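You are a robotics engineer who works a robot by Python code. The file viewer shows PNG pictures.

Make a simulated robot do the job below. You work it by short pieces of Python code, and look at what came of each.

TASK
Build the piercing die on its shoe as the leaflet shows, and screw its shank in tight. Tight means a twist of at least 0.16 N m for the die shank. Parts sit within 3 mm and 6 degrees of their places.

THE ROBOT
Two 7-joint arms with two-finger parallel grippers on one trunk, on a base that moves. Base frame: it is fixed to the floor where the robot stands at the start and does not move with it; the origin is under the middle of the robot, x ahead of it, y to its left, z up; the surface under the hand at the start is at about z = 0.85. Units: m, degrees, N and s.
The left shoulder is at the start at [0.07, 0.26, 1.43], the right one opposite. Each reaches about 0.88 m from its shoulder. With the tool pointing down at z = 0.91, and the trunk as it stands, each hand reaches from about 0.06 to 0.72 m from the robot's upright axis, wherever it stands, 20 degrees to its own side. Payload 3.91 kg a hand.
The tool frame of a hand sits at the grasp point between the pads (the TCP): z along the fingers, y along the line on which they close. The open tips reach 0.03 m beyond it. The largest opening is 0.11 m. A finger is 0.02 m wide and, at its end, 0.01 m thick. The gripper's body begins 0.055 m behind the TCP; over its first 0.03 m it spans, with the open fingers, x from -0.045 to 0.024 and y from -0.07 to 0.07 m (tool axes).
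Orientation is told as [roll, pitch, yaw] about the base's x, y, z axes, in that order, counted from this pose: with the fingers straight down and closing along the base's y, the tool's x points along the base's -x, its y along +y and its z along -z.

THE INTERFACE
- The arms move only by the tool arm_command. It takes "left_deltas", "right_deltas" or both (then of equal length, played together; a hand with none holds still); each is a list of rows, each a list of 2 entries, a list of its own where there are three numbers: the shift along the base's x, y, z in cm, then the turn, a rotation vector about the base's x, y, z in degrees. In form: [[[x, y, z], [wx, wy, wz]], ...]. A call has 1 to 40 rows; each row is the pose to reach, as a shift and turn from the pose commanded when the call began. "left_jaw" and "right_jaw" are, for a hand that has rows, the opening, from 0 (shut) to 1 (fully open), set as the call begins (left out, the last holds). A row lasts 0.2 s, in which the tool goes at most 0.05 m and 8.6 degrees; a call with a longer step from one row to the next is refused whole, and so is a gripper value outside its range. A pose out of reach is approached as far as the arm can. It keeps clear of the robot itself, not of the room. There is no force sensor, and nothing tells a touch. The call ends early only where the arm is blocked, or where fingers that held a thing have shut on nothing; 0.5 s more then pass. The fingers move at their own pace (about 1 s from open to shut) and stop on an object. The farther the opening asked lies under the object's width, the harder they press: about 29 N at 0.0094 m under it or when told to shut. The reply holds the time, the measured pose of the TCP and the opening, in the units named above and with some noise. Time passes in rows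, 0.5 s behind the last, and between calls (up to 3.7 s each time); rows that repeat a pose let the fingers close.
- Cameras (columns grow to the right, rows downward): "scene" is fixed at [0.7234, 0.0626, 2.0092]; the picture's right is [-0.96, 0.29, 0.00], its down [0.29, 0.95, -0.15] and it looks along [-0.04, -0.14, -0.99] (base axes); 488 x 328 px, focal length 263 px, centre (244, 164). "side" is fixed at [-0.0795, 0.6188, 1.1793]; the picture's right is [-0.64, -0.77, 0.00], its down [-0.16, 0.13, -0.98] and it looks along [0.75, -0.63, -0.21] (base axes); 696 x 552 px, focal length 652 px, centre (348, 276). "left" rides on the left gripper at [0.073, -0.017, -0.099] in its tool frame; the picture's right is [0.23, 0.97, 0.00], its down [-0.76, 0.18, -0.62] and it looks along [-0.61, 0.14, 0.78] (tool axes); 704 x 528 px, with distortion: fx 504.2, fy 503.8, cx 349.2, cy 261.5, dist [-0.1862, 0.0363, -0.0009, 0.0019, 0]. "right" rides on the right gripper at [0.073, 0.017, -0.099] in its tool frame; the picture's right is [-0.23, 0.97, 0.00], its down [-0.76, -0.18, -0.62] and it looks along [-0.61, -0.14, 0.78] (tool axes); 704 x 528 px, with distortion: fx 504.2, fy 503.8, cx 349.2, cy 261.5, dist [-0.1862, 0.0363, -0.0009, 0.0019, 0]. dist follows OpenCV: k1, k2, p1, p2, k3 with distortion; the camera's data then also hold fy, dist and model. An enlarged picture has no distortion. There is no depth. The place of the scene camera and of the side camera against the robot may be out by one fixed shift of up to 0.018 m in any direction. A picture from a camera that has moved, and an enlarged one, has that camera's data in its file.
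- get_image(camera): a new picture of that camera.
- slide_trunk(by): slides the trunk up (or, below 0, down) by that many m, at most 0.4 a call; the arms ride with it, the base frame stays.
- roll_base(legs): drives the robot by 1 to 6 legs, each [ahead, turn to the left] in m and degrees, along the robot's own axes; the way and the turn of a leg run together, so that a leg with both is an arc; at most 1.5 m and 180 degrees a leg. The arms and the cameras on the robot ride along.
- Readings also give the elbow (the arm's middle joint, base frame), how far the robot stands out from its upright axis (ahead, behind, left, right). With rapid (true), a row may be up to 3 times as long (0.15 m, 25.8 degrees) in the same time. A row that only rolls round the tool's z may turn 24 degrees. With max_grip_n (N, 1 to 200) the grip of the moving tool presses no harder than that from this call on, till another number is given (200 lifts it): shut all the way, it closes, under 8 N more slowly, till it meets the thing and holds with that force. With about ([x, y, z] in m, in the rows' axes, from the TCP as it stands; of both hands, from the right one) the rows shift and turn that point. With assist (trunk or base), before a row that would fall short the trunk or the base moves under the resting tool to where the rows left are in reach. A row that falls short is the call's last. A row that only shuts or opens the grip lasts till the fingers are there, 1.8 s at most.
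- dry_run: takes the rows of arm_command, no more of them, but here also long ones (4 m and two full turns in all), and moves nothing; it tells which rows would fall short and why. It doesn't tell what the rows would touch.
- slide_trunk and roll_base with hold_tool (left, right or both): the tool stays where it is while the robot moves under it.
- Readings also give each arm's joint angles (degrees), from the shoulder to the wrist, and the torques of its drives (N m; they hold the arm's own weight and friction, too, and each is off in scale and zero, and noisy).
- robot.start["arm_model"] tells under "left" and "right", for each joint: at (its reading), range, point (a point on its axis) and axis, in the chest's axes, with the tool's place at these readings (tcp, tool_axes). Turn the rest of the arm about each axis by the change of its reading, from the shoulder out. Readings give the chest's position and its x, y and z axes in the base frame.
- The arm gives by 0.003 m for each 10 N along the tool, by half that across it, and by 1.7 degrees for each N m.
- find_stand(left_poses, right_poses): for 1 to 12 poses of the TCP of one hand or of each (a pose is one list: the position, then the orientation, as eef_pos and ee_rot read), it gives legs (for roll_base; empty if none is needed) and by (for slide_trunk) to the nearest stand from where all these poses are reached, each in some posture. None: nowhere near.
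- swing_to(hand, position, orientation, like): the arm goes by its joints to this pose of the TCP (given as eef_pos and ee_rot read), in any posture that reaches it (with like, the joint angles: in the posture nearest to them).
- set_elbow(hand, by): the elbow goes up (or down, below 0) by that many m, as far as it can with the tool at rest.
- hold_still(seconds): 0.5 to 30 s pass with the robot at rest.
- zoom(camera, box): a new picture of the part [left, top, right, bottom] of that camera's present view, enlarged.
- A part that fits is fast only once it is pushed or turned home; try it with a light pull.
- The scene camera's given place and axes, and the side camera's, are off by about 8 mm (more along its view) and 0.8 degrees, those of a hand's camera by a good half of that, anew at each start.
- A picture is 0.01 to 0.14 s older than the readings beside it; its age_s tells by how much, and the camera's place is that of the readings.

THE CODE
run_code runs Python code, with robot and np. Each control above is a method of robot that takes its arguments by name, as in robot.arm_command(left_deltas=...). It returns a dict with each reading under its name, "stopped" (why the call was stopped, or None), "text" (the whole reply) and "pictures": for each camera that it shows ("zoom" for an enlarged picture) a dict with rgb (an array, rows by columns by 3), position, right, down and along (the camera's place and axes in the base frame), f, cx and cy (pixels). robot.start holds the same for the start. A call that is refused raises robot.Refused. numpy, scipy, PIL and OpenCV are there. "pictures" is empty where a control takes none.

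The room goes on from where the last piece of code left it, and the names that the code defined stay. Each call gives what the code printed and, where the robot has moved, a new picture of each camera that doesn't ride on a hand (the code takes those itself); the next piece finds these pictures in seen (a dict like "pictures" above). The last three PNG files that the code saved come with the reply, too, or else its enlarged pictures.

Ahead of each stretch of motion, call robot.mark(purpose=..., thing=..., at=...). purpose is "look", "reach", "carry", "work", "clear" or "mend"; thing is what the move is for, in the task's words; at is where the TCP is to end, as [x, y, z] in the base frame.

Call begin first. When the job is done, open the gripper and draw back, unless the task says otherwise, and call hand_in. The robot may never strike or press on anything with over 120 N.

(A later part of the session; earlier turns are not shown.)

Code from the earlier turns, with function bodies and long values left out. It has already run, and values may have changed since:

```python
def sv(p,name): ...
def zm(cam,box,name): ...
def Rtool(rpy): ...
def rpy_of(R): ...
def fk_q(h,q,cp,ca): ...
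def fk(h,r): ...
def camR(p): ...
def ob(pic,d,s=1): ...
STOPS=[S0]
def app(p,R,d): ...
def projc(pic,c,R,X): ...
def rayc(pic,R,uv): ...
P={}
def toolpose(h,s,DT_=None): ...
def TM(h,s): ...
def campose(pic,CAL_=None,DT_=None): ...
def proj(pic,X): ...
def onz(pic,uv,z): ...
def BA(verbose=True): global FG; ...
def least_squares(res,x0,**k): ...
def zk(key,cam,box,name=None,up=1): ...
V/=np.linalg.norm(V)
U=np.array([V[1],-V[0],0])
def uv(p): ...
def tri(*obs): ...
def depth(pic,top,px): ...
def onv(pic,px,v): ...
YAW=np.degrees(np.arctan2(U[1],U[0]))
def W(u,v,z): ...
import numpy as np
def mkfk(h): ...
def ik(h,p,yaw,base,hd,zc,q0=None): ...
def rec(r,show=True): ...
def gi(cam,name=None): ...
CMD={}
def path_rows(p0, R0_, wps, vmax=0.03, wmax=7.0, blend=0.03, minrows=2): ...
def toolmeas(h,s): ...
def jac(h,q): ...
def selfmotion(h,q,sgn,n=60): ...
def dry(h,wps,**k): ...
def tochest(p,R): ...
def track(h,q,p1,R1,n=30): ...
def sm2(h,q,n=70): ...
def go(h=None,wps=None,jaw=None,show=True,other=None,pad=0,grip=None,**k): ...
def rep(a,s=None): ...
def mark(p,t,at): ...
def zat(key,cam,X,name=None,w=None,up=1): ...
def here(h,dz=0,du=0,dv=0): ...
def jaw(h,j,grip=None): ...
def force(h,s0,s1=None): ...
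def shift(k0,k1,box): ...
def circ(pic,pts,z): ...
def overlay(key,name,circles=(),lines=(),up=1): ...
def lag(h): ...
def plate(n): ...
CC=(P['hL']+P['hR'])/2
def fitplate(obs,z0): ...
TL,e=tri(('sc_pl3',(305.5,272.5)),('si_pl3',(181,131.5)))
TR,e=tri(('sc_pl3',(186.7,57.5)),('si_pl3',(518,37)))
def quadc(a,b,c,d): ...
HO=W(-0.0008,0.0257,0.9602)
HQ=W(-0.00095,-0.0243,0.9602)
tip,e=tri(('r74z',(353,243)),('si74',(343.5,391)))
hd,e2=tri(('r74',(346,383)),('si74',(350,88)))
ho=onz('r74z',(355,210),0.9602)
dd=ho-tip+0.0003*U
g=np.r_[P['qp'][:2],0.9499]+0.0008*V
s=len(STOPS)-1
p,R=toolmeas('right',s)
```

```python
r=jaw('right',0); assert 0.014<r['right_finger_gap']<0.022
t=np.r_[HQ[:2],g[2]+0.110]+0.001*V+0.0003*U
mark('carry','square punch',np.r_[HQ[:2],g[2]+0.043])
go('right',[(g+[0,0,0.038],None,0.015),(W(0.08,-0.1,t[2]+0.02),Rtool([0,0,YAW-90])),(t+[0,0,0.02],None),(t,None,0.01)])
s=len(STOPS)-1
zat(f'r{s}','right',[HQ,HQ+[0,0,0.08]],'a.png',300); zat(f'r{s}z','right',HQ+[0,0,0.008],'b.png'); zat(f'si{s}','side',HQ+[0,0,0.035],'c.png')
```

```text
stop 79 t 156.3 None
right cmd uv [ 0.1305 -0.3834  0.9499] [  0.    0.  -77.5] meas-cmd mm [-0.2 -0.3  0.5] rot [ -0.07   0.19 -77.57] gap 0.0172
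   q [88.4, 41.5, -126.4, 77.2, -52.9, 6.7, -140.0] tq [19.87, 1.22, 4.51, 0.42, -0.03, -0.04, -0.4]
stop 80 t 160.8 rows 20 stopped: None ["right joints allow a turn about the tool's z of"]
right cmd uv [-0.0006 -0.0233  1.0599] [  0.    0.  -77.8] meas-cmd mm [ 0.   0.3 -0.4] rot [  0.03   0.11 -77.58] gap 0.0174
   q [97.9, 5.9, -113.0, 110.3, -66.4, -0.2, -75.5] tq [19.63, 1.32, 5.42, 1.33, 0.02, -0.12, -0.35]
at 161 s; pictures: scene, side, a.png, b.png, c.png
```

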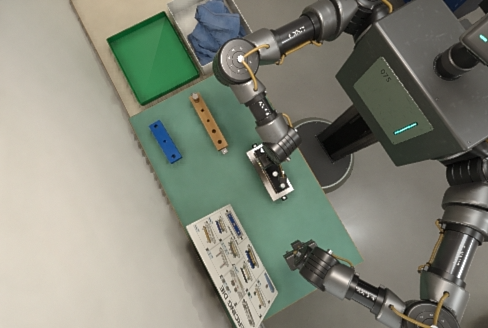

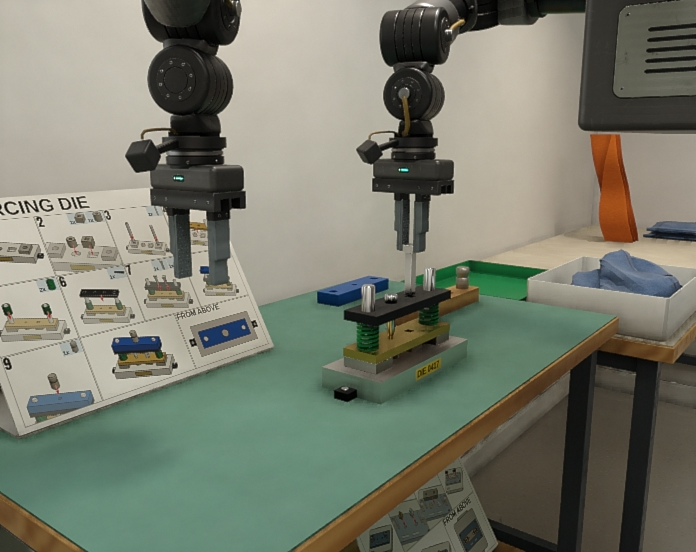

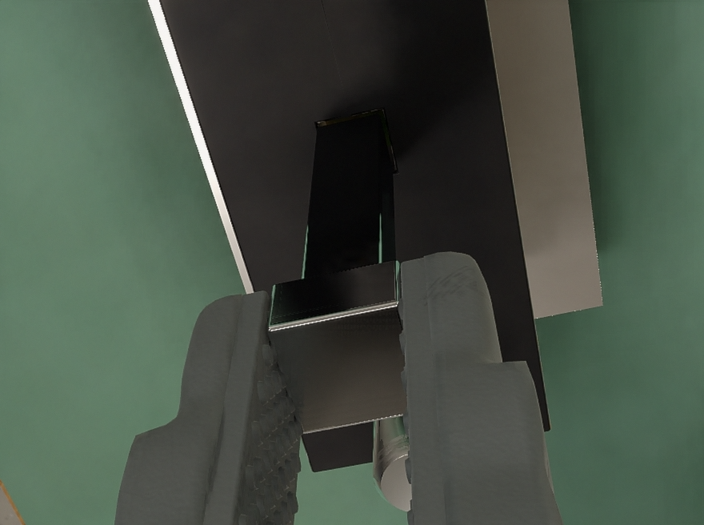

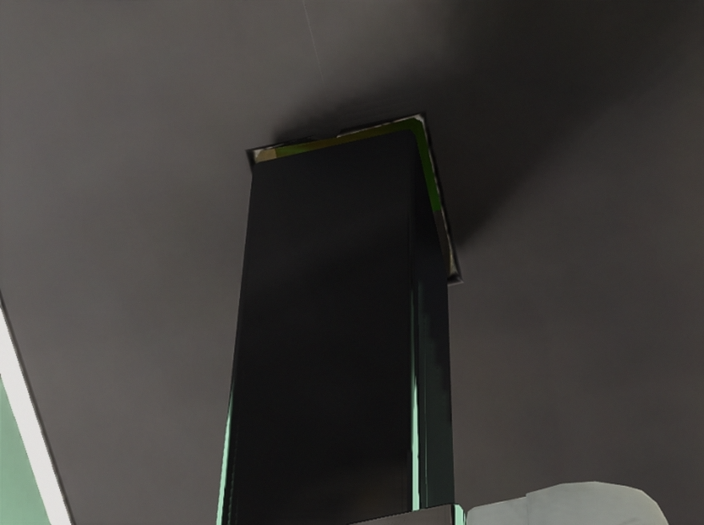

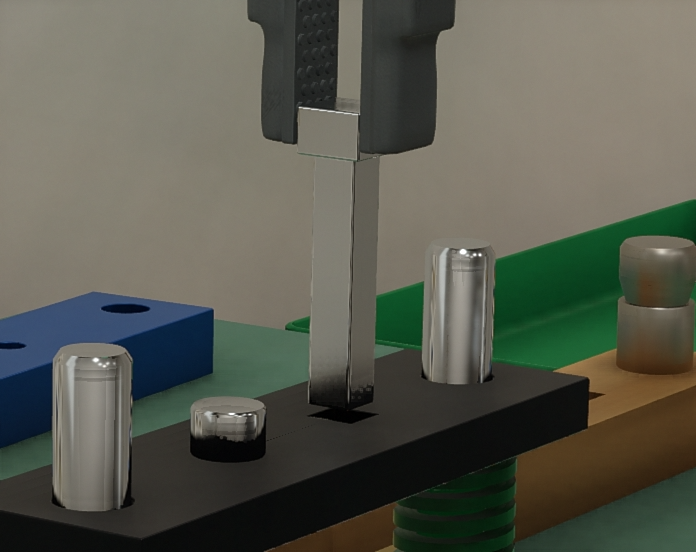

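```python
for n,a,b in[('pLN',(254,165),(348,410)),('pLF',(414,129),(308,403)),('hLN',(246,150),(349,423)),('hLF',(426,111),(306,415))]:
    x,e=tri(('r80z',a),('si80',b)); print(n,uv(x),e,uv(onz('r80z',a,0.9602 if n[0]=='h' else 0.9635)))
print(uv(onz('r80z',(463,283),0.9602)),uv(onz('r80z',(448,283),0.9635)))
for n,a,b in[('headLN',(269,330),(359,114)),('headLF',(398,303),(298,107))]:
    x,e=tri(('r80',a),('si80',b)); print(n,uv(x),e)
```

```text
pLN [-0.0067 -0.0171  0.9636] [0.1, 0.1] [-0.0067 -0.0171  0.9635]
pLF [ 0.005  -0.0171  0.9636] [0.18, 0.18] [ 0.0052 -0.017   0.9635]
hLN [-0.0073 -0.017   0.9605] [0.03, 0.03] [-0.0074 -0.0171  0.9602]
hLF [ 0.0058 -0.0173  0.9604] [0.31, 0.31] [ 0.0061 -0.0172  0.9602]
[ 0.006  -0.0307  0.9602] [ 0.0051 -0.029   0.9635]
headLN [-0.0099 -0.0143  1.038 ] [0.04, 0.04]
headLF [ 0.0074 -0.0141  1.038 ] [0.05, 0.05]
at 161 s; pictures: none, as the robot has not moved
```

```python
dd=0.0002*U-0.0008*V
go('right',[(here('right',-0.001)+dd,None,0.001),(here('right',-0.009)+dd,None,0.004)]); F=force('right',80)
s=len(STOPS)-1; zat(f'si{s}','side',HQ+[0,0,0.035],'b.png'); sh=shift('si80',f'si{s}',(295,100,360,200)); print(sh)
assert lag('right')<0.0015 and F[2]>-6 and sh[1]>28
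go('right',[(here('right',-0.0462)+0.0003*U,None,0.01)]); F=force('right',80)
s=len(STOPS)-1
zat(f'r{s}','right',[HQ,HQ+[0,0,0.02]],'a.png',240); zat(f'si{s}','side',HQ+[0,0,-0.015],'c.png')
```

```text
stop 81 t 162.0 rows 5 stopped: None ["right joints allow a turn about the tool's z of"]
right cmd uv [-0.0004 -0.0241  1.0509] [  0.    0.  -77.8] meas-cmd mm [ 0.1 -0.1 -1.2] rot [ -0.16   0.19 -77.52] gap 0.0174
   q [96.8, 6.0, -113.6, 109.5, -66.0, -1.0, -76.4] tq [19.13, 1.54, 5.35, 0.6, 0.01, -0.11, -0.36]
force by hand (u,v,z) N [ 2.1  0.7 -1.7] Nm [-0.13  0.39  0.01]
[ 0.09 36.58  0.93]
stop 82 t 163.8 rows 7 stopped: None ["right joints allow a turn about the tool's z of"]
right cmd uv [-0.0001 -0.0241  1.0047] [  0.    0.  -77.8] meas-cmd mm [-0.3 -0.2 -0.6] rot [ -0.05   0.13 -77.48] gap 0.0174
   q [91.5, 5.0, -116.5, 105.6, -63.9, -5.5, -79.4] tq [20.04, 0.63, 5.8, 1.37, 0.04, -0.18, -0.41]
force by hand (u,v,z) N [-0.2  1.2  1. ] Nm [-0.29 -0.12  0.06]
at 164 s; pictures: scene, side, b.png, a.png, c.png
```

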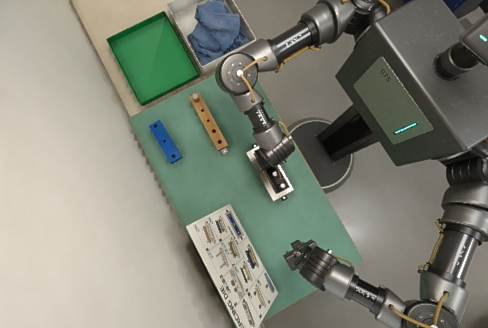

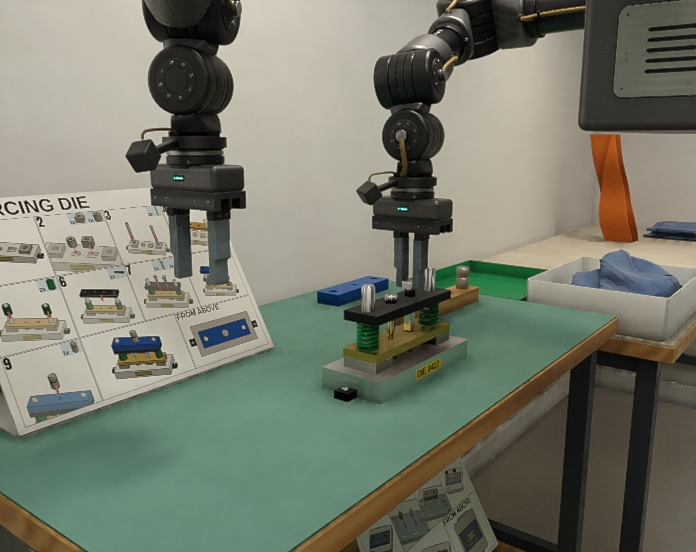

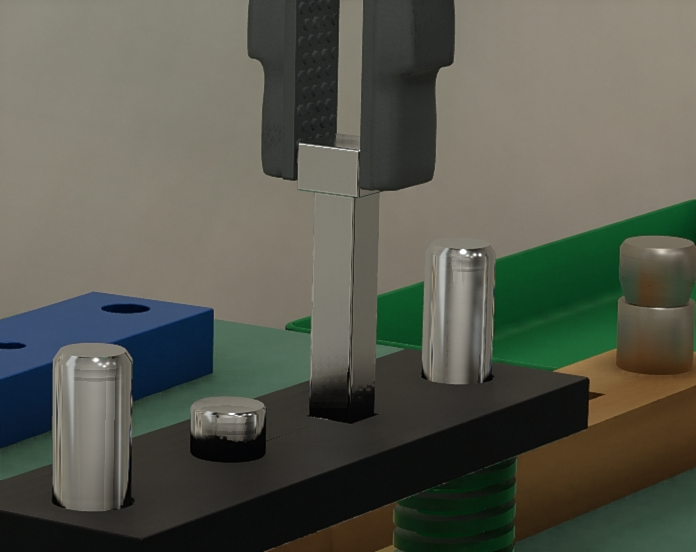

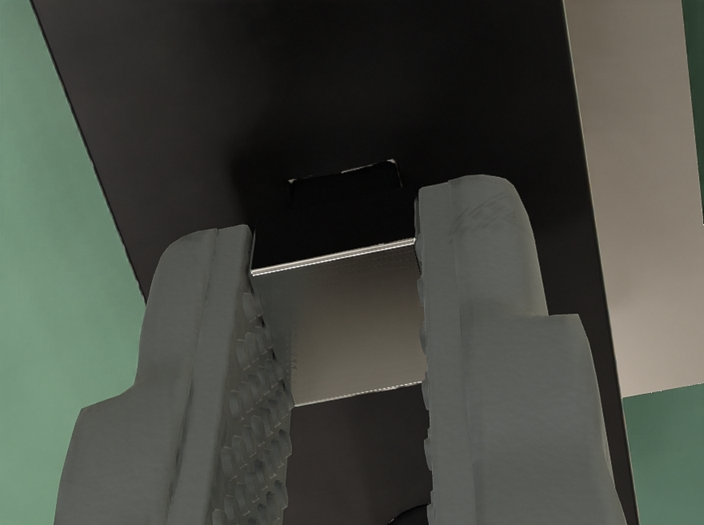

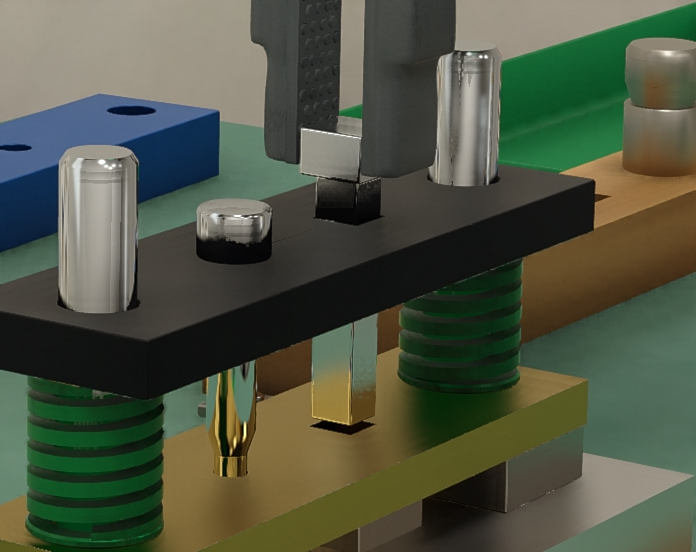

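```python
go('right',[(here('right',-0.012),None,0.004)]); F=force('right',82)
s=len(STOPS)-1
zat(f'si{s}','side',HQ+[0,0,-0.015],'c.png')
cu,yu=plate('bu'); print(uv(cu),yu)
r=STOPS[-1]; b=np.mean([x['chest position'] for x in STOPS[3:]],0); print(b,uv(b))
qn=np.array(r['right_joint angles'])
for th,zc in[(28,1.34),(33,1.38),(38,1.38),(24,1.30)]:
    print('turn',th,zc)
    for n,p,y in[('blue',np.r_[cu[:2],0.886],yu+180),('blueup',np.r_[cu[:2],0.95],yu+180),('sk',np.r_[P['sk'][:2],0.93],YAW+250),('C',W(0,0,1.06),YAW+270),('Clow',W(0,0,1.0),YAW+270)]:
        print('  ',n,*ik('right',p,y,b,14.2+th,zc,qn))
```

```text
stop 83 t 165.0 rows 5 stopped: None ["right joints allow a turn about the tool's z of"]
right cmd uv [-0.0001 -0.0241  0.9927] [  0.    0.  -77.8] meas-cmd mm [ 0.2 -0.4 -0.2] rot [ -0.07   0.09 -77.62] gap 0.0174
   q [90.2, 4.8, -117.2, 104.3, -63.4, -6.3, -80.2] tq [19.52, 1.27, 5.74, 1.42, 0.24, -0.31, -0.38]
force by hand (u,v,z) N [ 0.  -1.  -1.4] Nm [ 0.47 -0.06 -0.03]
[ 0.3432 -0.3399  0.875 ] 105.27596723052737
[ 0.1589 -0.1138  1.3799] [-0.4329  0.0173  1.3799]
turn 28 1.34
   blue [  71.   46. -130.   22.  -49.   40. -156.] 0.0 [ 0.11 -0.26  1.23]
   blueup [  81.   53. -118.   31.  -65.   26. -167.] 0.0 [ 0.11 -0.3   1.28]
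   sk [  -3.   96.  -42.   93.  -45.    4. -127.] 0.0 [-0.03 -0.49  1.36]
   C [ 109.   32. -122.  139.  -64.   -5.  -49.] 0.0 [ 0.13 -0.17  1.43]
   Clow [  98.   32. -122.  134.  -65.  -14.  -53.] 0.0 [ 0.14 -0.16  1.37]
turn 33 1.38
   blue [  63.   51. -128.   21.  -40.   42. -151.] 0.0 [ 0.11 -0.26  1.24]
   blueup [  72.   59. -110.   31.  -61.   25. -168.] 0.0 [ 0.12 -0.29  1.3 ]
   sk [   4.   96.  -63.   91.  -30.    6. -125.] 0.0 [ 0.   -0.46  1.39]
   C [ 102.   38. -124.  140.  -65.  -14.  -48.] 0.0 [ 0.15 -0.15  1.43]
   Clow [  90.   38. -122.  134.  -66.  -22.  -54.] 0.0 [ 0.15 -0.15  1.36]
turn 38 1.38
   blue [  58.   59. -114.   25.  -46.   36. -159.] 0.0 [ 0.12 -0.26  1.25]
   blueup [  67.   68. -103.   38.  -60.   21. -167.] 0.0 [ 0.12 -0.3   1.31]
   sk [  -2.  100.  -73.   91.  -14.    8. -119.] 0.0 [ 0.04 -0.42  1.41]
   C [ 113.   35. -146.  144.  -48.  -19.  -48.] 0.0 [ 0.15 -0.1   1.48]
   Clow [  89.   44. -123.  138.  -66.  -25.  -52.] 0.0 [ 0.17 -0.14  1.36]
turn 24 1.3
   blue [  78.   42. -133.   23.  -54.   41. -159.] 0.0 [ 0.1  -0.27  1.22]
   blueup [  87.   46. -125.   30.  -67.   30. -166.] 0.0 [ 0.11 -0.29  1.27]
   sk [ -25.  100.  -14.   96.  -51.    5. -125.] 0.0 [-0.05 -0.5   1.34]
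   C [ 115.   28. -119.  137.  -63.    3.  -50.] 0.0 [ 0.1  -0.19  1.43]
   Clow [ 104.   28. -121.  134.  -64.   -6.  -53.] 0.0 [ 0.12 -0.17  1.37]
at 165 s; pictures: scene, side, c.png
```

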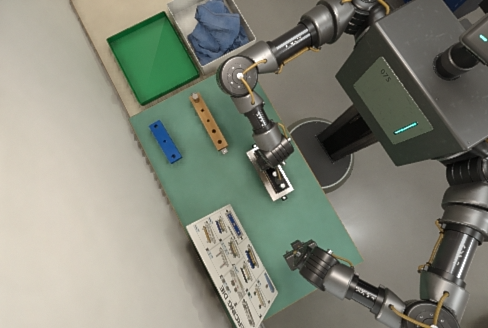

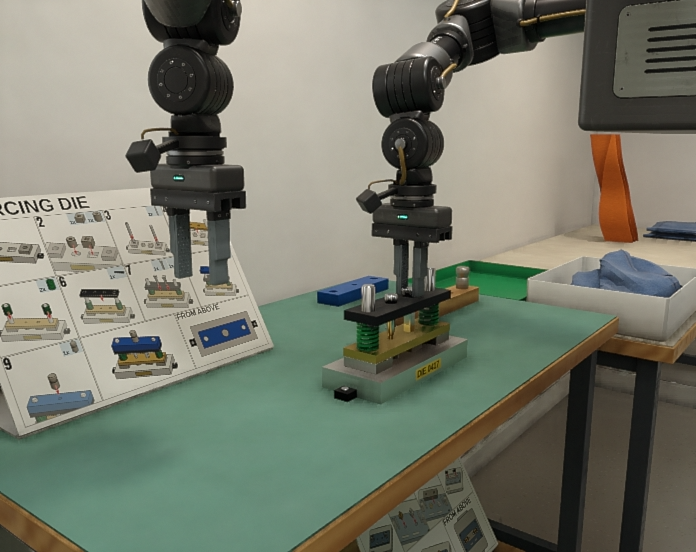

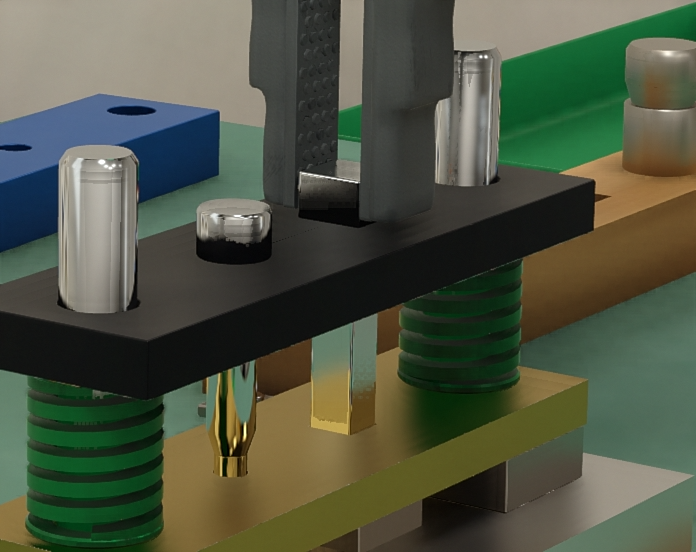

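```python
mark('clear','square punch',here('right',0.07))
jaw('right',0.4)
g=np.r_[cu[:2],0.884]
mark('reach','top plate',g)
go('right',[(here('right',0.07),None),(W(0.15,-0.2,1.06),Rtool([0,0,YAW-100]))],jaw=0.74)
s=len(STOPS)-1; zat('sc_pl5','scene',[TL,TR],'b.png',up=2); zat('si_pl5','side',[TL,TR,P['hL']],'c.png')
r=rec(robot.roll_base(legs=[[0,30]],hold_tool='right'))
r=rec(robot.slide_trunk(by=-0.05)); print(r['text'])
```

```text
stop 84 t 165.8 None
right cmd uv [-0.0001 -0.0241  0.9927] [  0.    0.  -77.8] meas-cmd mm [ 0.8 -0.1 -0.1] rot [  0.02   0.09 -78.11] gap 0.044
   q [90.2, 4.8, -117.1, 104.2, -63.5, -6.3, -79.8] tq [19.32, -0.12, 5.01, 1.81, 0.04, -0.02, -0.26]
stop 85 t 168.8 rows 12 stopped: None ["right joints allow a turn about the tool's z of"]
right cmd uv [ 0.15 -0.2   1.06] [  0.    0.  -87.8] meas-cmd mm [ 0.2 -1.5 -0.1] rot [ -0.11   0.37 -88.07] gap 0.0816
   q [99.1, 24.9, -120.3, 86.3, -63.8, 10.1, -106.3] tq [21.71, -0.36, 5.3, 0.27, -0.03, -0.12, -0.31]
stop 86 t 174.0 stopped: None
left eef [0.3488, 0.4408, 1.0603] [-0.1, 0.0, -47.6] fk [0.3495 0.441  1.0602] [ -0.05  -0.03 -47.59] uv [-0.1294  0.5193  1.0602] gap 0.0526
   q [100.0, 32.8, -119.2, 100.8, -65.2, 4.0, 65.0] tq [20.06, -1.04, 7.85, -0.43, 0.2, -0.59, -0.1]
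right eef [0.7747, -0.2061, 1.0613] [0.1, 0.1, -87.9] fk [ 0.7753 -0.205   1.061 ] [  0.11   0.12 -87.9 ] uv [ 0.1503 -0.2021  1.061 ] gap 0.0816
   q [110.6, 74.1, -128.5, 116.3, -70.7, -3.2, -98.2] tq [11.29, -5.49, 6.0, 1.79, 0.0, 0.02, -0.32]
stop 87 t 175.2 stopped: None
left eef [0.3491, 0.4414, 1.0113] [-0.1, 0.0, -47.7] fk [0.349  0.4411 1.0107] [ -0.07  -0.   -47.63] uv [-0.1298  0.5195  1.0107] gap 0.0526
   q [99.9, 32.8, -119.0, 100.7, -65.4, 4.0, 64.9] tq [20.13, -1.37, 7.74, -0.88, 0.31, -0.58, -0.16]
right eef [0.7746, -0.2064, 1.0101] [0.1, 0.1, -88.0] fk [ 0.7751 -0.2052  1.0112] [  0.12   0.19 -87.95] uv [ 0.1501 -0.2022  1.0112] gap 0.0816
   q [110.2, 74.2, -128.0, 116.1, -70.8, -3.2, -98.4] tq [10.67, -5.2, 4.85, 1.2, 0.18, -0.16, -0.34]
clock: 175.2
left_eef_pos: [0.3491, 0.4414, 1.0113]
left_ee_rot: [-0.1, 0.0, -47.7]
left_finger_gap: 0.0526
left_joint angles: [99.9, 32.8, -119.0, 100.7, -65.4, 4.0, 64.9]
left_joint torques: [20.13, -1.37, 7.74, -0.88, 0.31, -0.58, -0.16]
left_elbow: [0.14, 0.4797, 1.3715]
right_eef_pos: [0.7746, -0.2064, 1.0101]
right_ee_rot: [0.1, 0.1, -88.0]
right_finger_gap: 0.0816
right_joint angles: [110.2, 74.2, -128.0, 116.1, -70.8, -3.2, -98.4]
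right_joint torques: [10.67, -5.2, 4.85, 1.2, 0.18, -0.16, -0.34]
right_elbow: [0.7285, -0.4233, 1.3535]
trunk travel left (down, up): [-0.84, 0.1]
robot x, y, heading: [0.1608, -0.1154, 44.0]
stands out: [0.58, 0.284, 0.522, 0.694]
chest position: [0.1584, -0.1139, 1.3297]
chest axes: [[0.7183, 0.6957, 0.0002], [-0.6957, 0.7183, 0.0], [-0.0001, -0.0002, 1.0]]
at 175 s; pictures: scene, side, b.png, c.png
```

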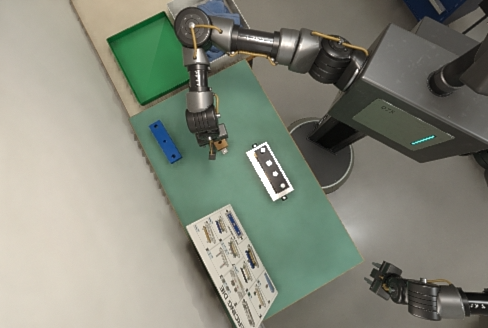

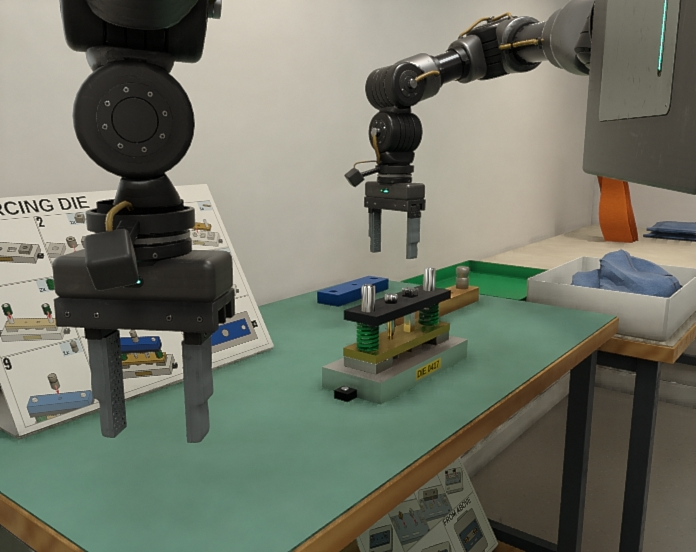

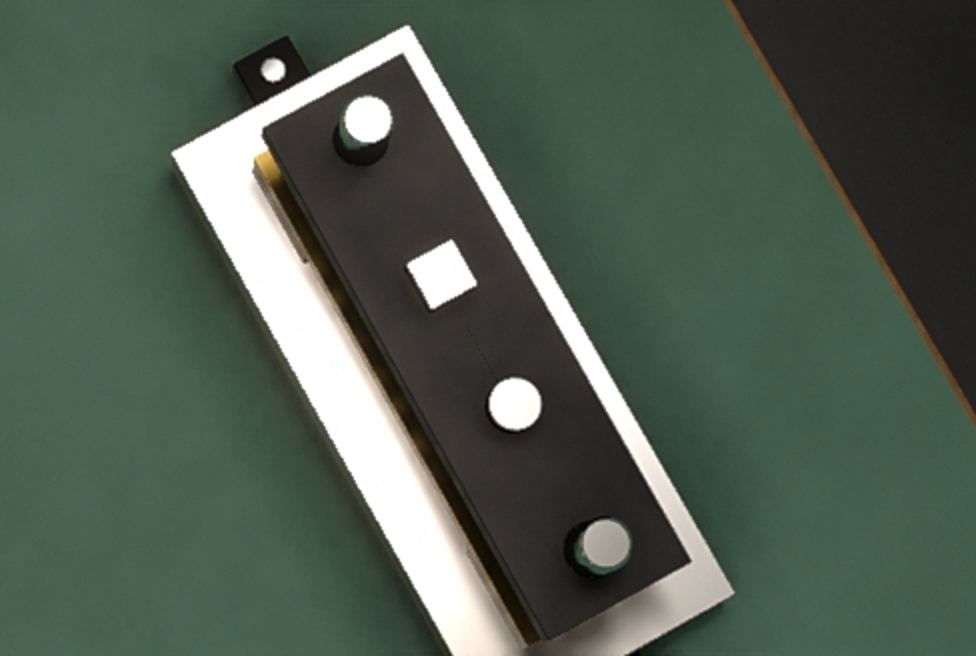

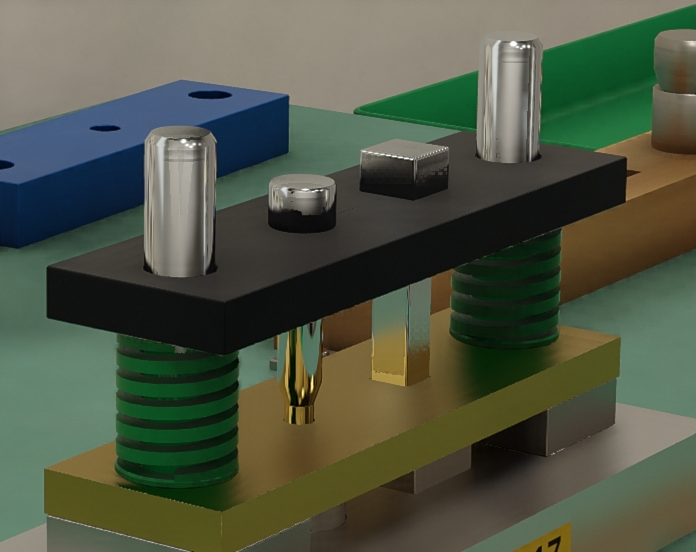

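```python
CMD['right']=[W(0.1501,-0.202,1.0105),Rtool([0,0,-87.9])]; CMD['left']=[W(-0.1296,0.5194,1.0107),Rtool([0,0,-47.65])]
t=np.r_[CC[:2],g[2]+0.150]
dry('right',[(g+[0,0,0.04],Rtool([0,0,yu-180])),(g,None),(g+[0,0,0.035],None),(W(0.14,-0.14,t[2]+0.02),Rtool([0,0,YAW-90])),(t+[0,0,0.02],None),(t-[0,0,0.045],None)],vmax=0.03)
go('right',[(g+[0,0,0.04],Rtool([0,0,yu-180]))])
s=len(STOPS)-1
gi('right','a.png'); print([(n,proj(f'right@{s}',P[n]).round(1)) for n in('buC','buR','buRF','buRN')]); zat(f'r{s}','right',P['buC'],'b.png')
```

```text
32 every row is in reach
stop 88 t 178.0 rows 10 stopped: None ["right joints allow a turn about the tool's z of"]
right cmd uv [ 0.3432 -0.3399  0.924 ] [  0.     0.   -74.72] meas-cmd mm [ 0.9 -1.3  0.6] rot [  0.09   0.1  -74.83] gap 0.0816
   q [85.0, 56.6, -133.6, 41.4, -51.8, 31.6, -153.9] tq [16.44, 1.71, 1.82, -2.53, -0.06, 0.0, -0.24]
[('buC', array([340.3, 175.9])), ('buR', array([383.4, 333.4])), ('buRF', array([448.8, 351.9])), ('buRN', array([332.5, 369.9]))]
at 178 s; pictures: scene, side, a.png, b.png
```

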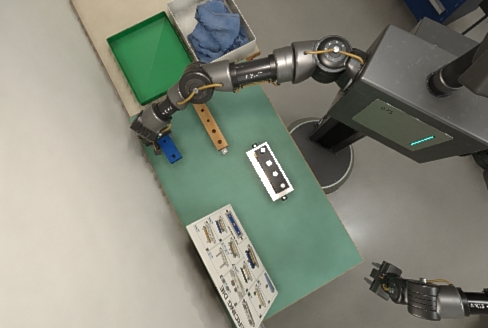

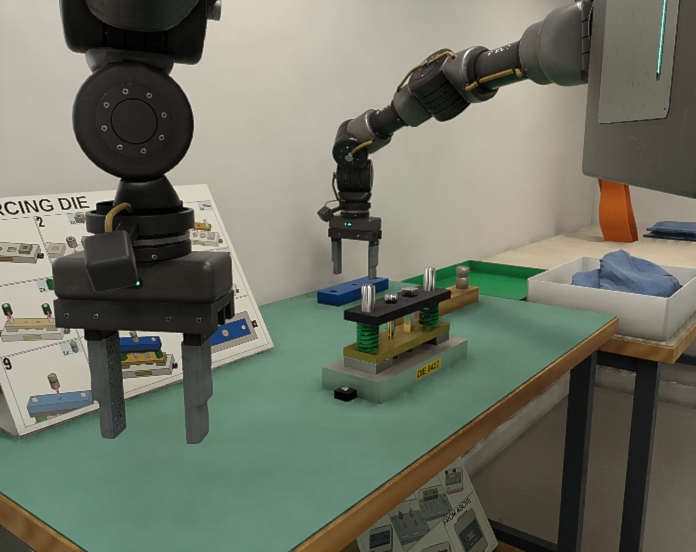

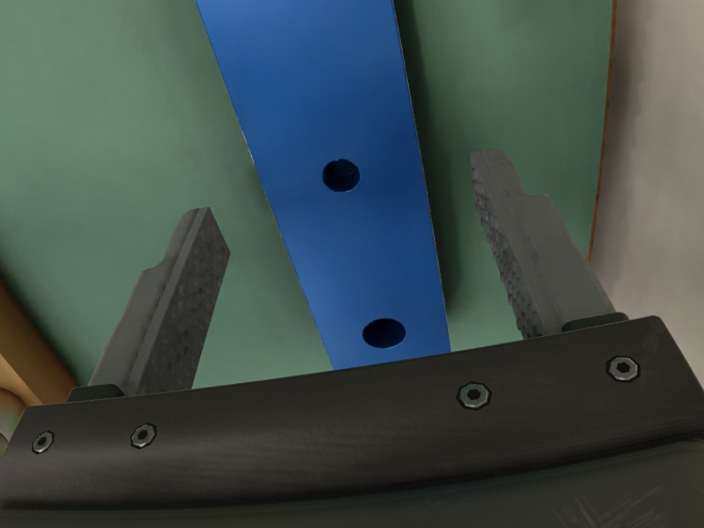

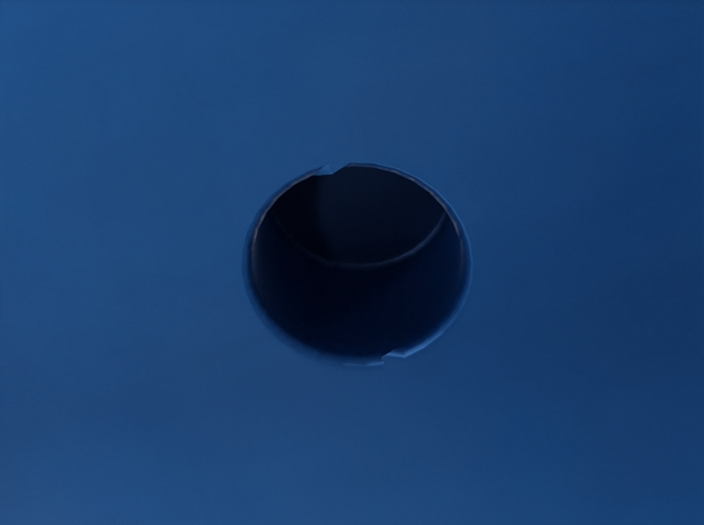

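```python
g=np.r_[cu[:2],0.884]-0.0008*U+0.001*V
go('right',[(g,None)],vmax=0.015)
r=jaw('right',0); assert 0.05<r['right_finger_gap']<0.06
gi('right','a.png'); p,R=toolmeas('right',len(STOPS)-1); rel=R.T@(cu-p); print(rel); assert abs(rel[0])<0.003
TL,e=tri(('sc_pl5',(303,271.5)),('si_pl5',(180.5,132))); print(uv(TL),e)
TR,e=tri(('sc_pl5',(184,59.5)),('si_pl5',(511,37))); print(uv(TR),e)
t=np.r_[((TL+TR)/2)[:2],g[2]+0.151]
mark('carry','top plate',np.r_[CC[:2],g[2]+0.1105])
go('right',[(g+[0,0,0.045],None,0.015),(W(0.14,-0.14,t[2]+0.022),Rtool([0,0,YAW-90])),(t+[0,0,0.02],None),(t,None,0.01)],vmax=0.022)
s=len(STOPS)-1
zk(f'r{s}','right',[130,60,590,400],'a.png'); zat(f'sc{s}','scene',[TL,TR],'b.png',up=2); zat(f'si{s}','side',[TL+0.02*V+0.03*U,TR-0.02*V-0.03*U],'c.png')
```

```text
stop 89 t 179.3 rows 5 stopped: None ["right joints allow a turn about the tool's z of"]
right cmd uv [ 0.3424 -0.3389  0.884 ] [  0.     0.   -74.72] meas-cmd mm [-0.4 -0.3  0.2] rot [  0.03   0.22 -74.77] gap 0.0816
   q [77.1, 53.3, -132.8, 35.4, -46.0, 34.9, -151.5] tq [16.4, 5.06, 1.11, -2.55, 0.18, -0.09, -0.39]
stop 90 t 180.5 None
right cmd uv [ 0.3424 -0.3389  0.884 ] [  0.     0.   -74.72] meas-cmd mm [-0.3 -0.6  0.2] rot [  0.08   0.18 -74.72] gap 0.0557
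   q [77.2, 53.4, -132.8, 35.6, -46.1, 34.7, -151.5] tq [15.24, 4.36, 0.74, -2.54, -0.14, 0.38, -0.34]
[-0.0009  0.0009  0.009 ]
[-0.0002  0.0807  0.9952] [0.06, 0.06]
[-0.0009 -0.0793  0.9949] [0.16, 0.16]
stop 91 t 187.0 rows 30 stopped: None ["right joints allow a turn about the tool's z of"]
right cmd uv [-0.0006  0.0007  1.035 ] [  0.    0.  -77.8] meas-cmd mm [ 0.5 -1.2  0.9] rot [  0.1   -0.2  -78.08] gap 0.0557
   q [102.1, 35.8, -115.8, 140.1, -70.6, -7.6, -47.1] tq [18.02, -1.22, 6.04, 2.64, -0.07, 0.01, -0.35]
at 187 s; pictures: scene, side, a.png, b.png, c.png
```

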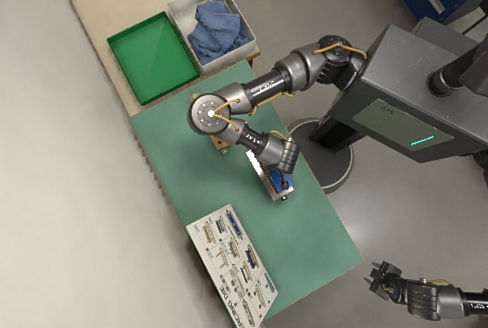

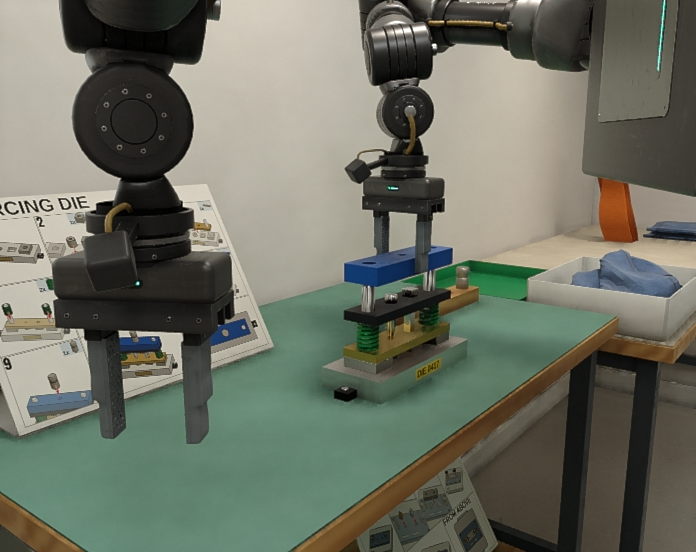

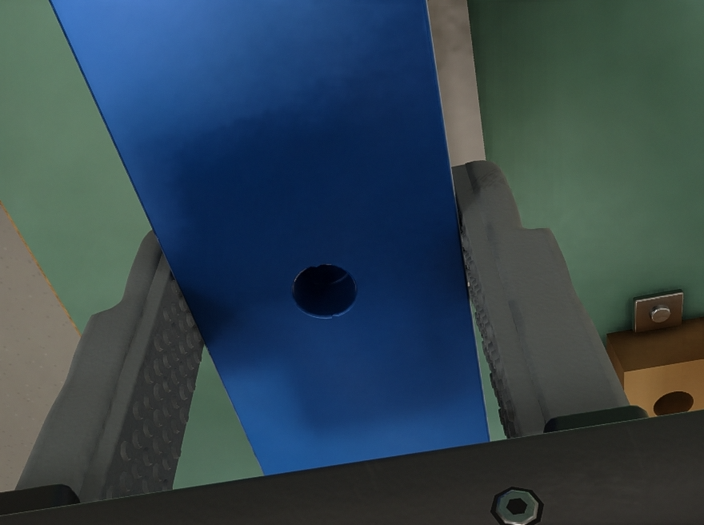

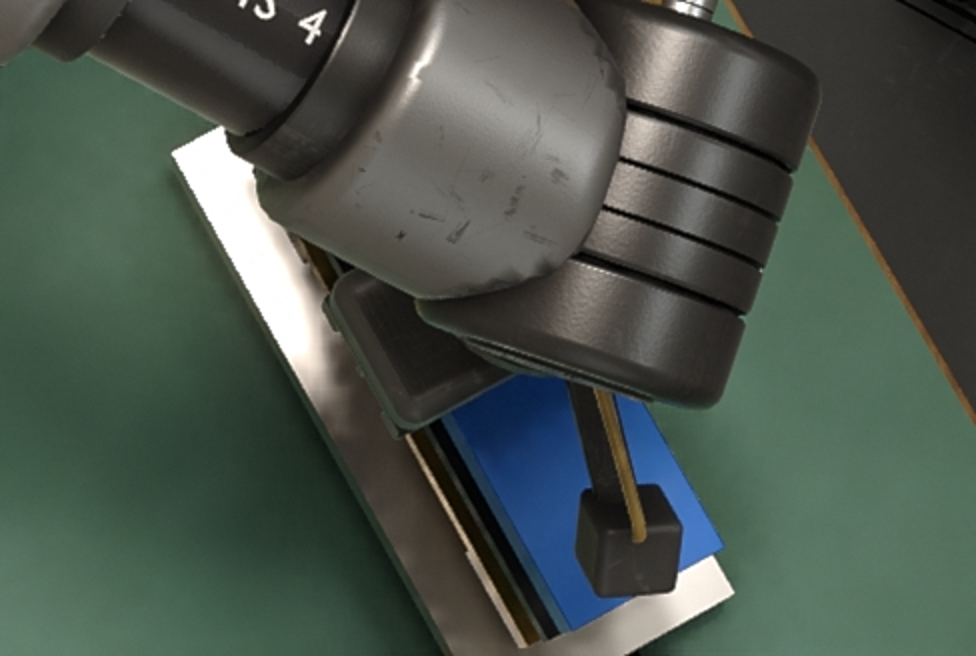

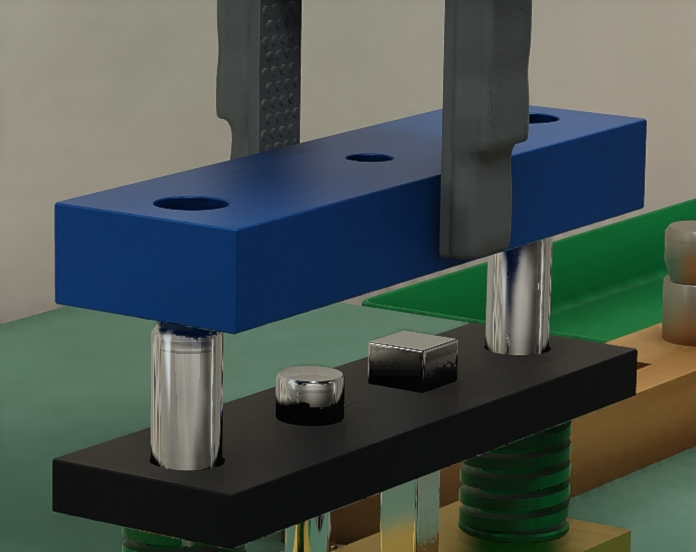

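```python
x=fitplate({'si91':dict(LF=(54,202),LN=(237,230),RN=(647,119),L=(191,203.5),C=(369.5,157.5)),'sc91':dict(LF=(571,631),LN=(725,545)),'r91':dict(C=(324.5,292))},1.026)
print(uv(TL),uv(TR))
```

```text
center [-0.0003 -0.0009  1.026 ] rot uvz deg [-0.31 -0.31 -0.14] res 0.9
L [-0.0001  0.0792  1.0255] R [-0.0004 -0.0808  1.0264]
[-0.0002  0.0807  0.9952] [-0.0009 -0.0793  0.9949]
at 187 s; pictures: none, as the robot has not moved
```

```python
dd=-0.0004*U+0.0015*V
go('right',[(here('right',-0.002)+dd,None,0.002),(here('right',-0.015)+dd,None,0.005)]); F=force('right',91)
s=len(STOPS)-1; zat(f'si{s}','side',[TL+0.02*V+0.03*U,TR-0.02*V-0.03*U],'b.png')
a=shift('si91',f'si{s}',(560,100,660,180)); b=shift('si91',f'si{s}',(140,185,260,260)); print(a,b)
assert lag('right')<0.003 and F[2]>-8 and a[1]>42 and b[1]>48
go('right',[(here('right',-0.01),None,0.008),(here('right',-0.02),None,0.004)]); F=force('right',91)
s=len(STOPS)-1; zat(f'si{s}','side',[TL+0.02*V+0.03*U,TR-0.02*V-0.03*U],'c.png')
```

```text
stop 92 t 188.4 rows 6 stopped: None ["right joints allow a turn about the tool's z of"]
right cmd uv [-0.001   0.0022  1.02  ] [  0.    0.  -77.8] meas-cmd mm [ 0.5 -0.2  1.2] rot [  0.13  -0.29 -78.04] gap 0.0557
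   q [99.8, 35.1, -116.3, 138.8, -70.5, -9.8, -47.8] tq [17.91, -0.86, 5.82, 2.2, 0.42, -0.28, -0.32]
force by hand (u,v,z) N [ 1.   0.6 -2.4] Nm [ 0.43  0.29 -0.04]
[-4.04 49.35  0.96] [-4.14 58.65  0.96]
stop 93 t 190.0 rows 6 stopped: None ["right joints allow a turn about the tool's z of"]
right cmd uv [-0.001   0.0022  1.    ] [  0.    0.  -77.8] meas-cmd mm [ 0.1 -1.3  0.4] rot [  0.13  -0.3  -78.06] gap 0.0557
   q [97.0, 34.6, -118.4, 136.7, -69.0, -13.3, -49.7] tq [17.25, -0.89, 5.77, 2.27, 0.46, -0.27, -0.38]
force by hand (u,v,z) N [ 0.7  0.5 -4.1] Nm [0.49 0.26 0.02]
at 190 s; pictures: scene, side, b.png, c.png
```

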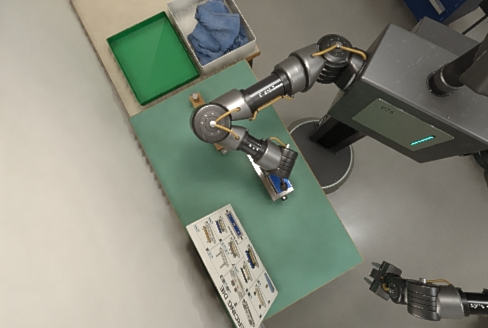

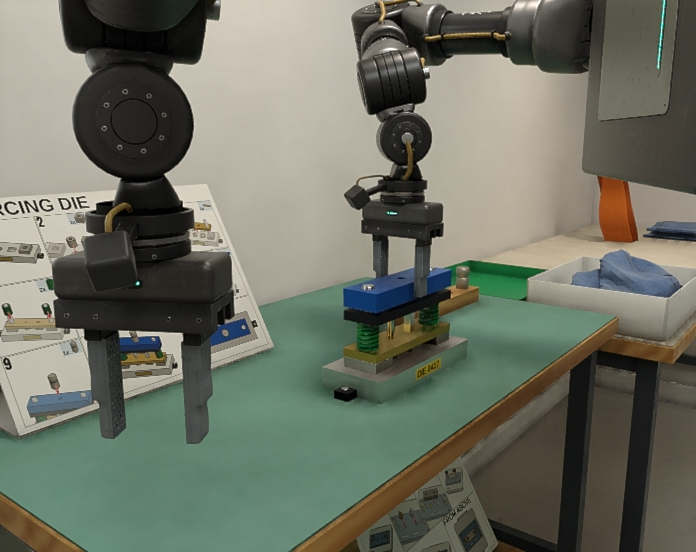

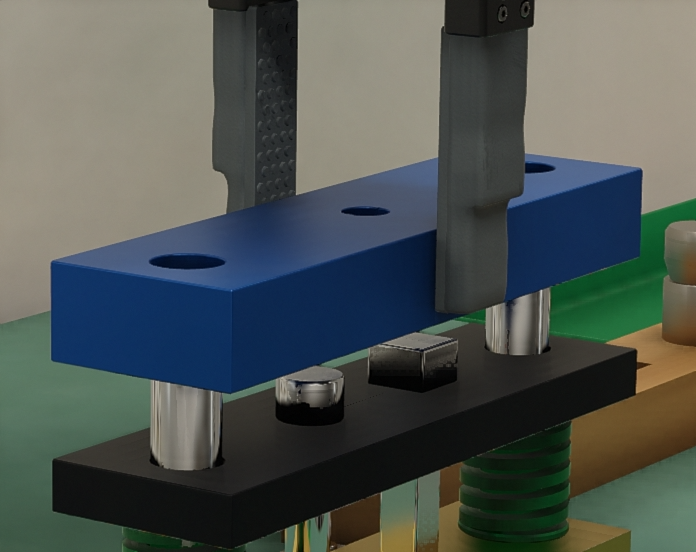

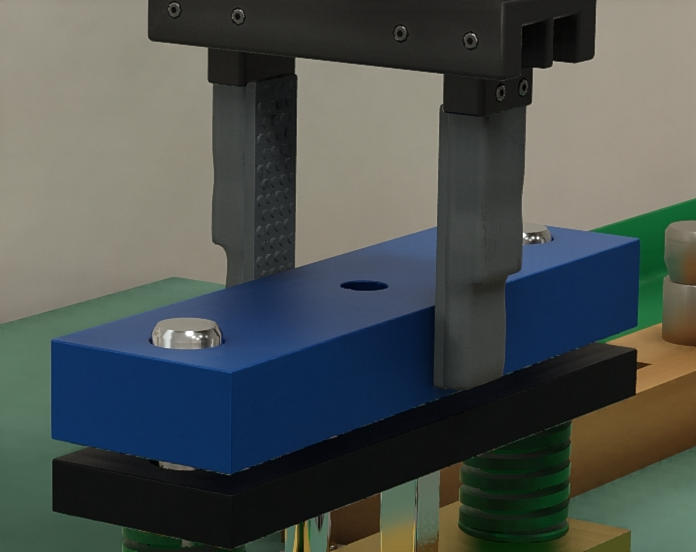

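```python
go('right',[(here('right',-0.0085),None,0.004)]); F=force('right',91)
s=len(STOPS)-1; zat(f'si{s}','side',[TL+0.02*V+0.03*U,TR-0.02*V-0.03*U],'c.png'); b=shift('si93',f'si{s}',(40,330,140,420)); print(b)
assert b[1]>17
mark('clear','top plate',here('right',0.06))
jaw('right',0.68)
g=np.r_[P['sk'][:2],0.916]
mark('reach','die shank',g)
dry('right',[(here('right',0.06),None),(W(0.09,-0.25,1.04),None),(g+[0,0,0.05],None),(g,None),(g+[0,0,0.04],None),(W(0.1,-0.2,1.05),40),(W(0,0,1.06),112),(W(0,0,1.02),None)],vmax=0.04,wmax=8)
go('right',[(here('right',0.06),None),(W(0.09,-0.25,1.04),None),(g+[0,0,0.05],None)])
s=len(STOPS)-1
zat(f'r{s}','right',[P['sk'],P['sk']-[0,0,.05]],'a.png',280); print(proj(f'r{s}',P['sk']))
zat('sc_pl6','scene',[TL,TR],'b.png',up=2); zat('si_pl6','side',[TL,TR,P['hL']],'c.png')
```

```text
stop 94 t 191.1 rows 4 stopped: None ["right joints allow a turn about the tool's z of"]
right cmd uv [-0.001   0.0022  0.9915] [  0.    0.  -77.8] meas-cmd mm [-0.2 -0.8  3.3] rot [  0.03  -0.08 -78.07] gap 0.0557
   q [96.0, 35.0, -118.5, 135.9, -68.6, -14.1, -50.9] tq [15.75, -0.19, 4.68, 2.87, 0.47, -0.22, -0.48]
force by hand (u,v,z) N [-0.  -2.3 -8. ] Nm [1.11 0.26 0.12]
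[-0.02 19.43  1.  ]
stop 95 t 192.0 None
right cmd uv [-0.001   0.0022  0.9915] [  0.    0.  -77.8] meas-cmd mm [-0.6 -1.4  0. ] rot [  0.02  -0.01 -78.04] gap 0.0747
   q [95.5, 34.9, -118.6, 135.7, -68.5, -14.6, -51.1] tq [16.44, 0.17, 4.55, 3.23, 0.06, -0.13, -0.24]
34 every row is in reach
DRY: right hand would fall short: row 13, 14, 15, 16, 17, 18, 19, 20 (row 13: joint 5 at its end (1 is at the shoulder); short by 0.018 m and 0.0 degrees; another posture of the arm reaches the last pose; with assist the robot looks for a place from which the rows are in reach)
Traceback (most recent call last):
  File "code81", line 9, in <module>
    go('right',[(here('right',0.06),None),(W(0.09,-0.25,1.04),None),(g+[0,0,0.05],None)])
    ~~^^^^^^^^^^^^^^^^^^^^^^^^^^^^^^^^^^^^^^^^^^^^^^^^^^^^^^^^^^^^^^^^^^^^^^^^^^^^^^^^^^^
  File "code25", line 9, in go
    if 'fall short' in t and 'would fall short: row' in t: print('DRY:',t); raise RuntimeError('dry run fails')
                                                                            ^^^^^^^^^^^^^^^^^^^^^^^^^^^^^^^^^^^
RuntimeError: dry run fails
at 192 s; pictures: scene, side, c.png
```

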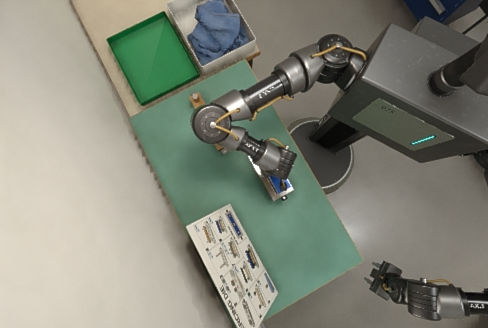

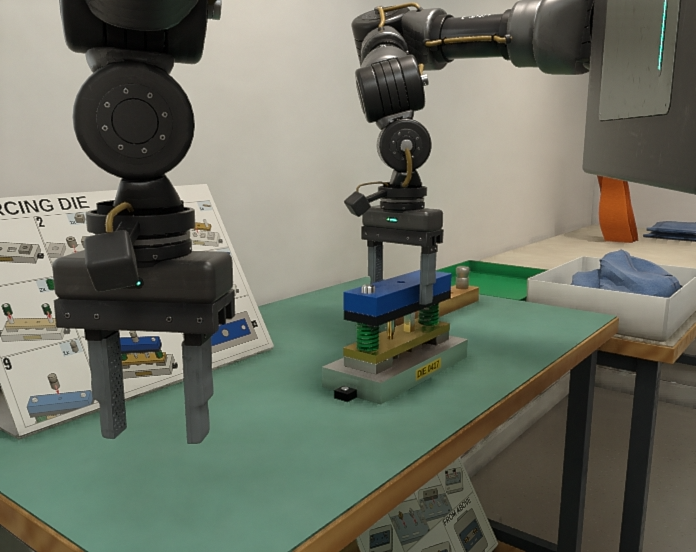

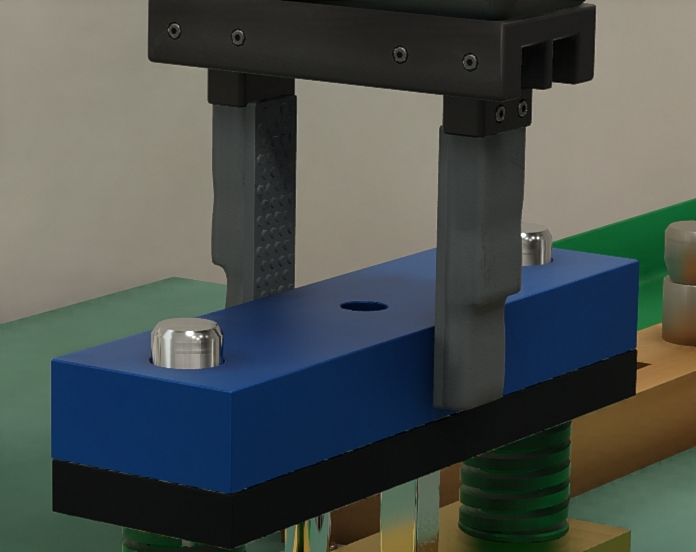

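```python
for vm in(0.03,0.04):
  for mid in[(0.12,-0.18,1.0),(0.15,-0.2,0.98),(0.18,-0.25,0.98)]:
    print(vm,mid)
    dry('right',[(here('right',0.055),None),(W(0.07,-0.05,1.045),None),(W(*mid),None),(g+[0,0,0.05],None),(g,None)],vmax=vm)
print('back')
dry('right',[(here('right',0.055),None),(W(0.15,-0.2,0.99),None),(g+[0,0,0.05],None),(g,None),(g+[0,0,0.04],None),(W(0.13,-0.2,1.01),40),(W(0.06,-0.05,1.06),90),(W(0,0,1.06),112),(W(0,0,1.02),None)],vmax=0.04,wmax=8)
print('spin')
rows=[[[0,0,3.0],[0,0,0]]]+[[[0,0,3.0],[0,0,float(a)]] for a in list(range(20,111,18))+list(range(90,-216,-20))]
print(robot.dry_run(right_deltas=rows)['text']); print(STOPS[-1]["right joints allow a turn about the tool's z of"])
```

```text
0.03 (0.12, -0.18, 1.0)
22 every row is in reach
0.03 (0.15, -0.2, 0.98)
23 every row is in reach
0.03 (0.18, -0.25, 0.98)
23 every row is in reach
0.04 (0.12, -0.18, 1.0)
17 every row is in reach
0.04 (0.15, -0.2, 0.98)
17 every row is in reach
0.04 (0.18, -0.25, 0.98)
18 every row is in reach
back
34 every row is in reach
spin
every row is in reach
[220.0, -120.0]
at 192 s; pictures: scene, side
```

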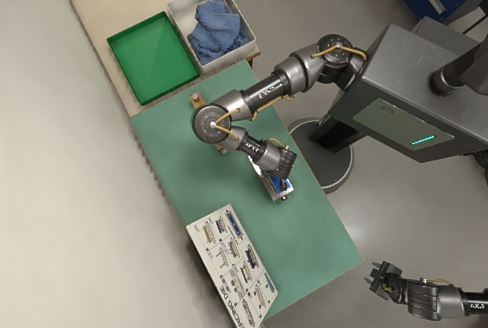

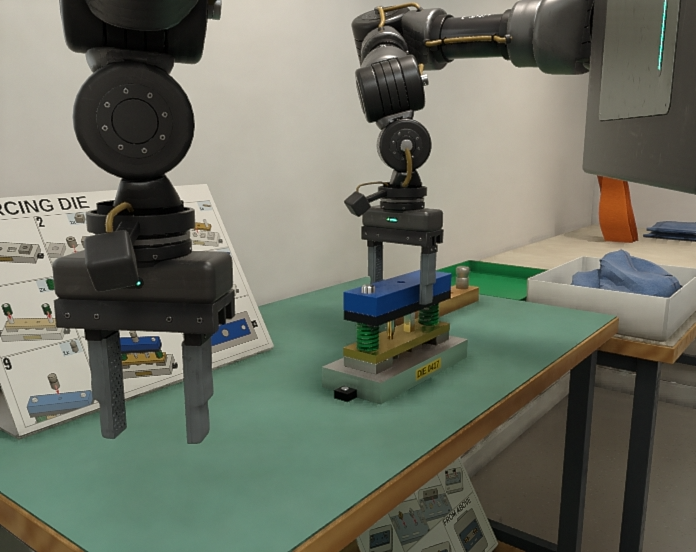

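```python
go('right',[(here('right',0.058),None),(W(0.08,-0.055,1.045),None),(W(0.14,-0.2,0.99),None),(g+[0,0,0.05],None)])
s=len(STOPS)-1
zat(f'r{s}','right',[P['sk'],P['sk']-[0,0,.05]],'a.png',280); print(proj(f'r{s}',P['sk']))
zat('sc_pl6','scene',[TL,TR],'b.png',up=2); zat('si_pl6','side',[TL,TR,P['hL']],'c.png')
```

```text
stop 96 t 196.9 rows 21 stopped: None ["right joints allow a turn about the tool's z of"]
right cmd uv [ 0.1308 -0.4388  0.966 ] [  0.    0.  -77.8] meas-cmd mm [-0.7 -1.1  0.9] rot [  0.03  -0.   -78.14] gap 0.0747
   q [92.8, 101.5, -112.7, 95.3, -70.1, -2.4, -154.4] tq [3.46, -1.02, 6.09, 1.32, 0.04, -0.08, -0.29]
[351.75   343.8428]
at 197 s; pictures: scene, side, a.png, b.png, c.png
```

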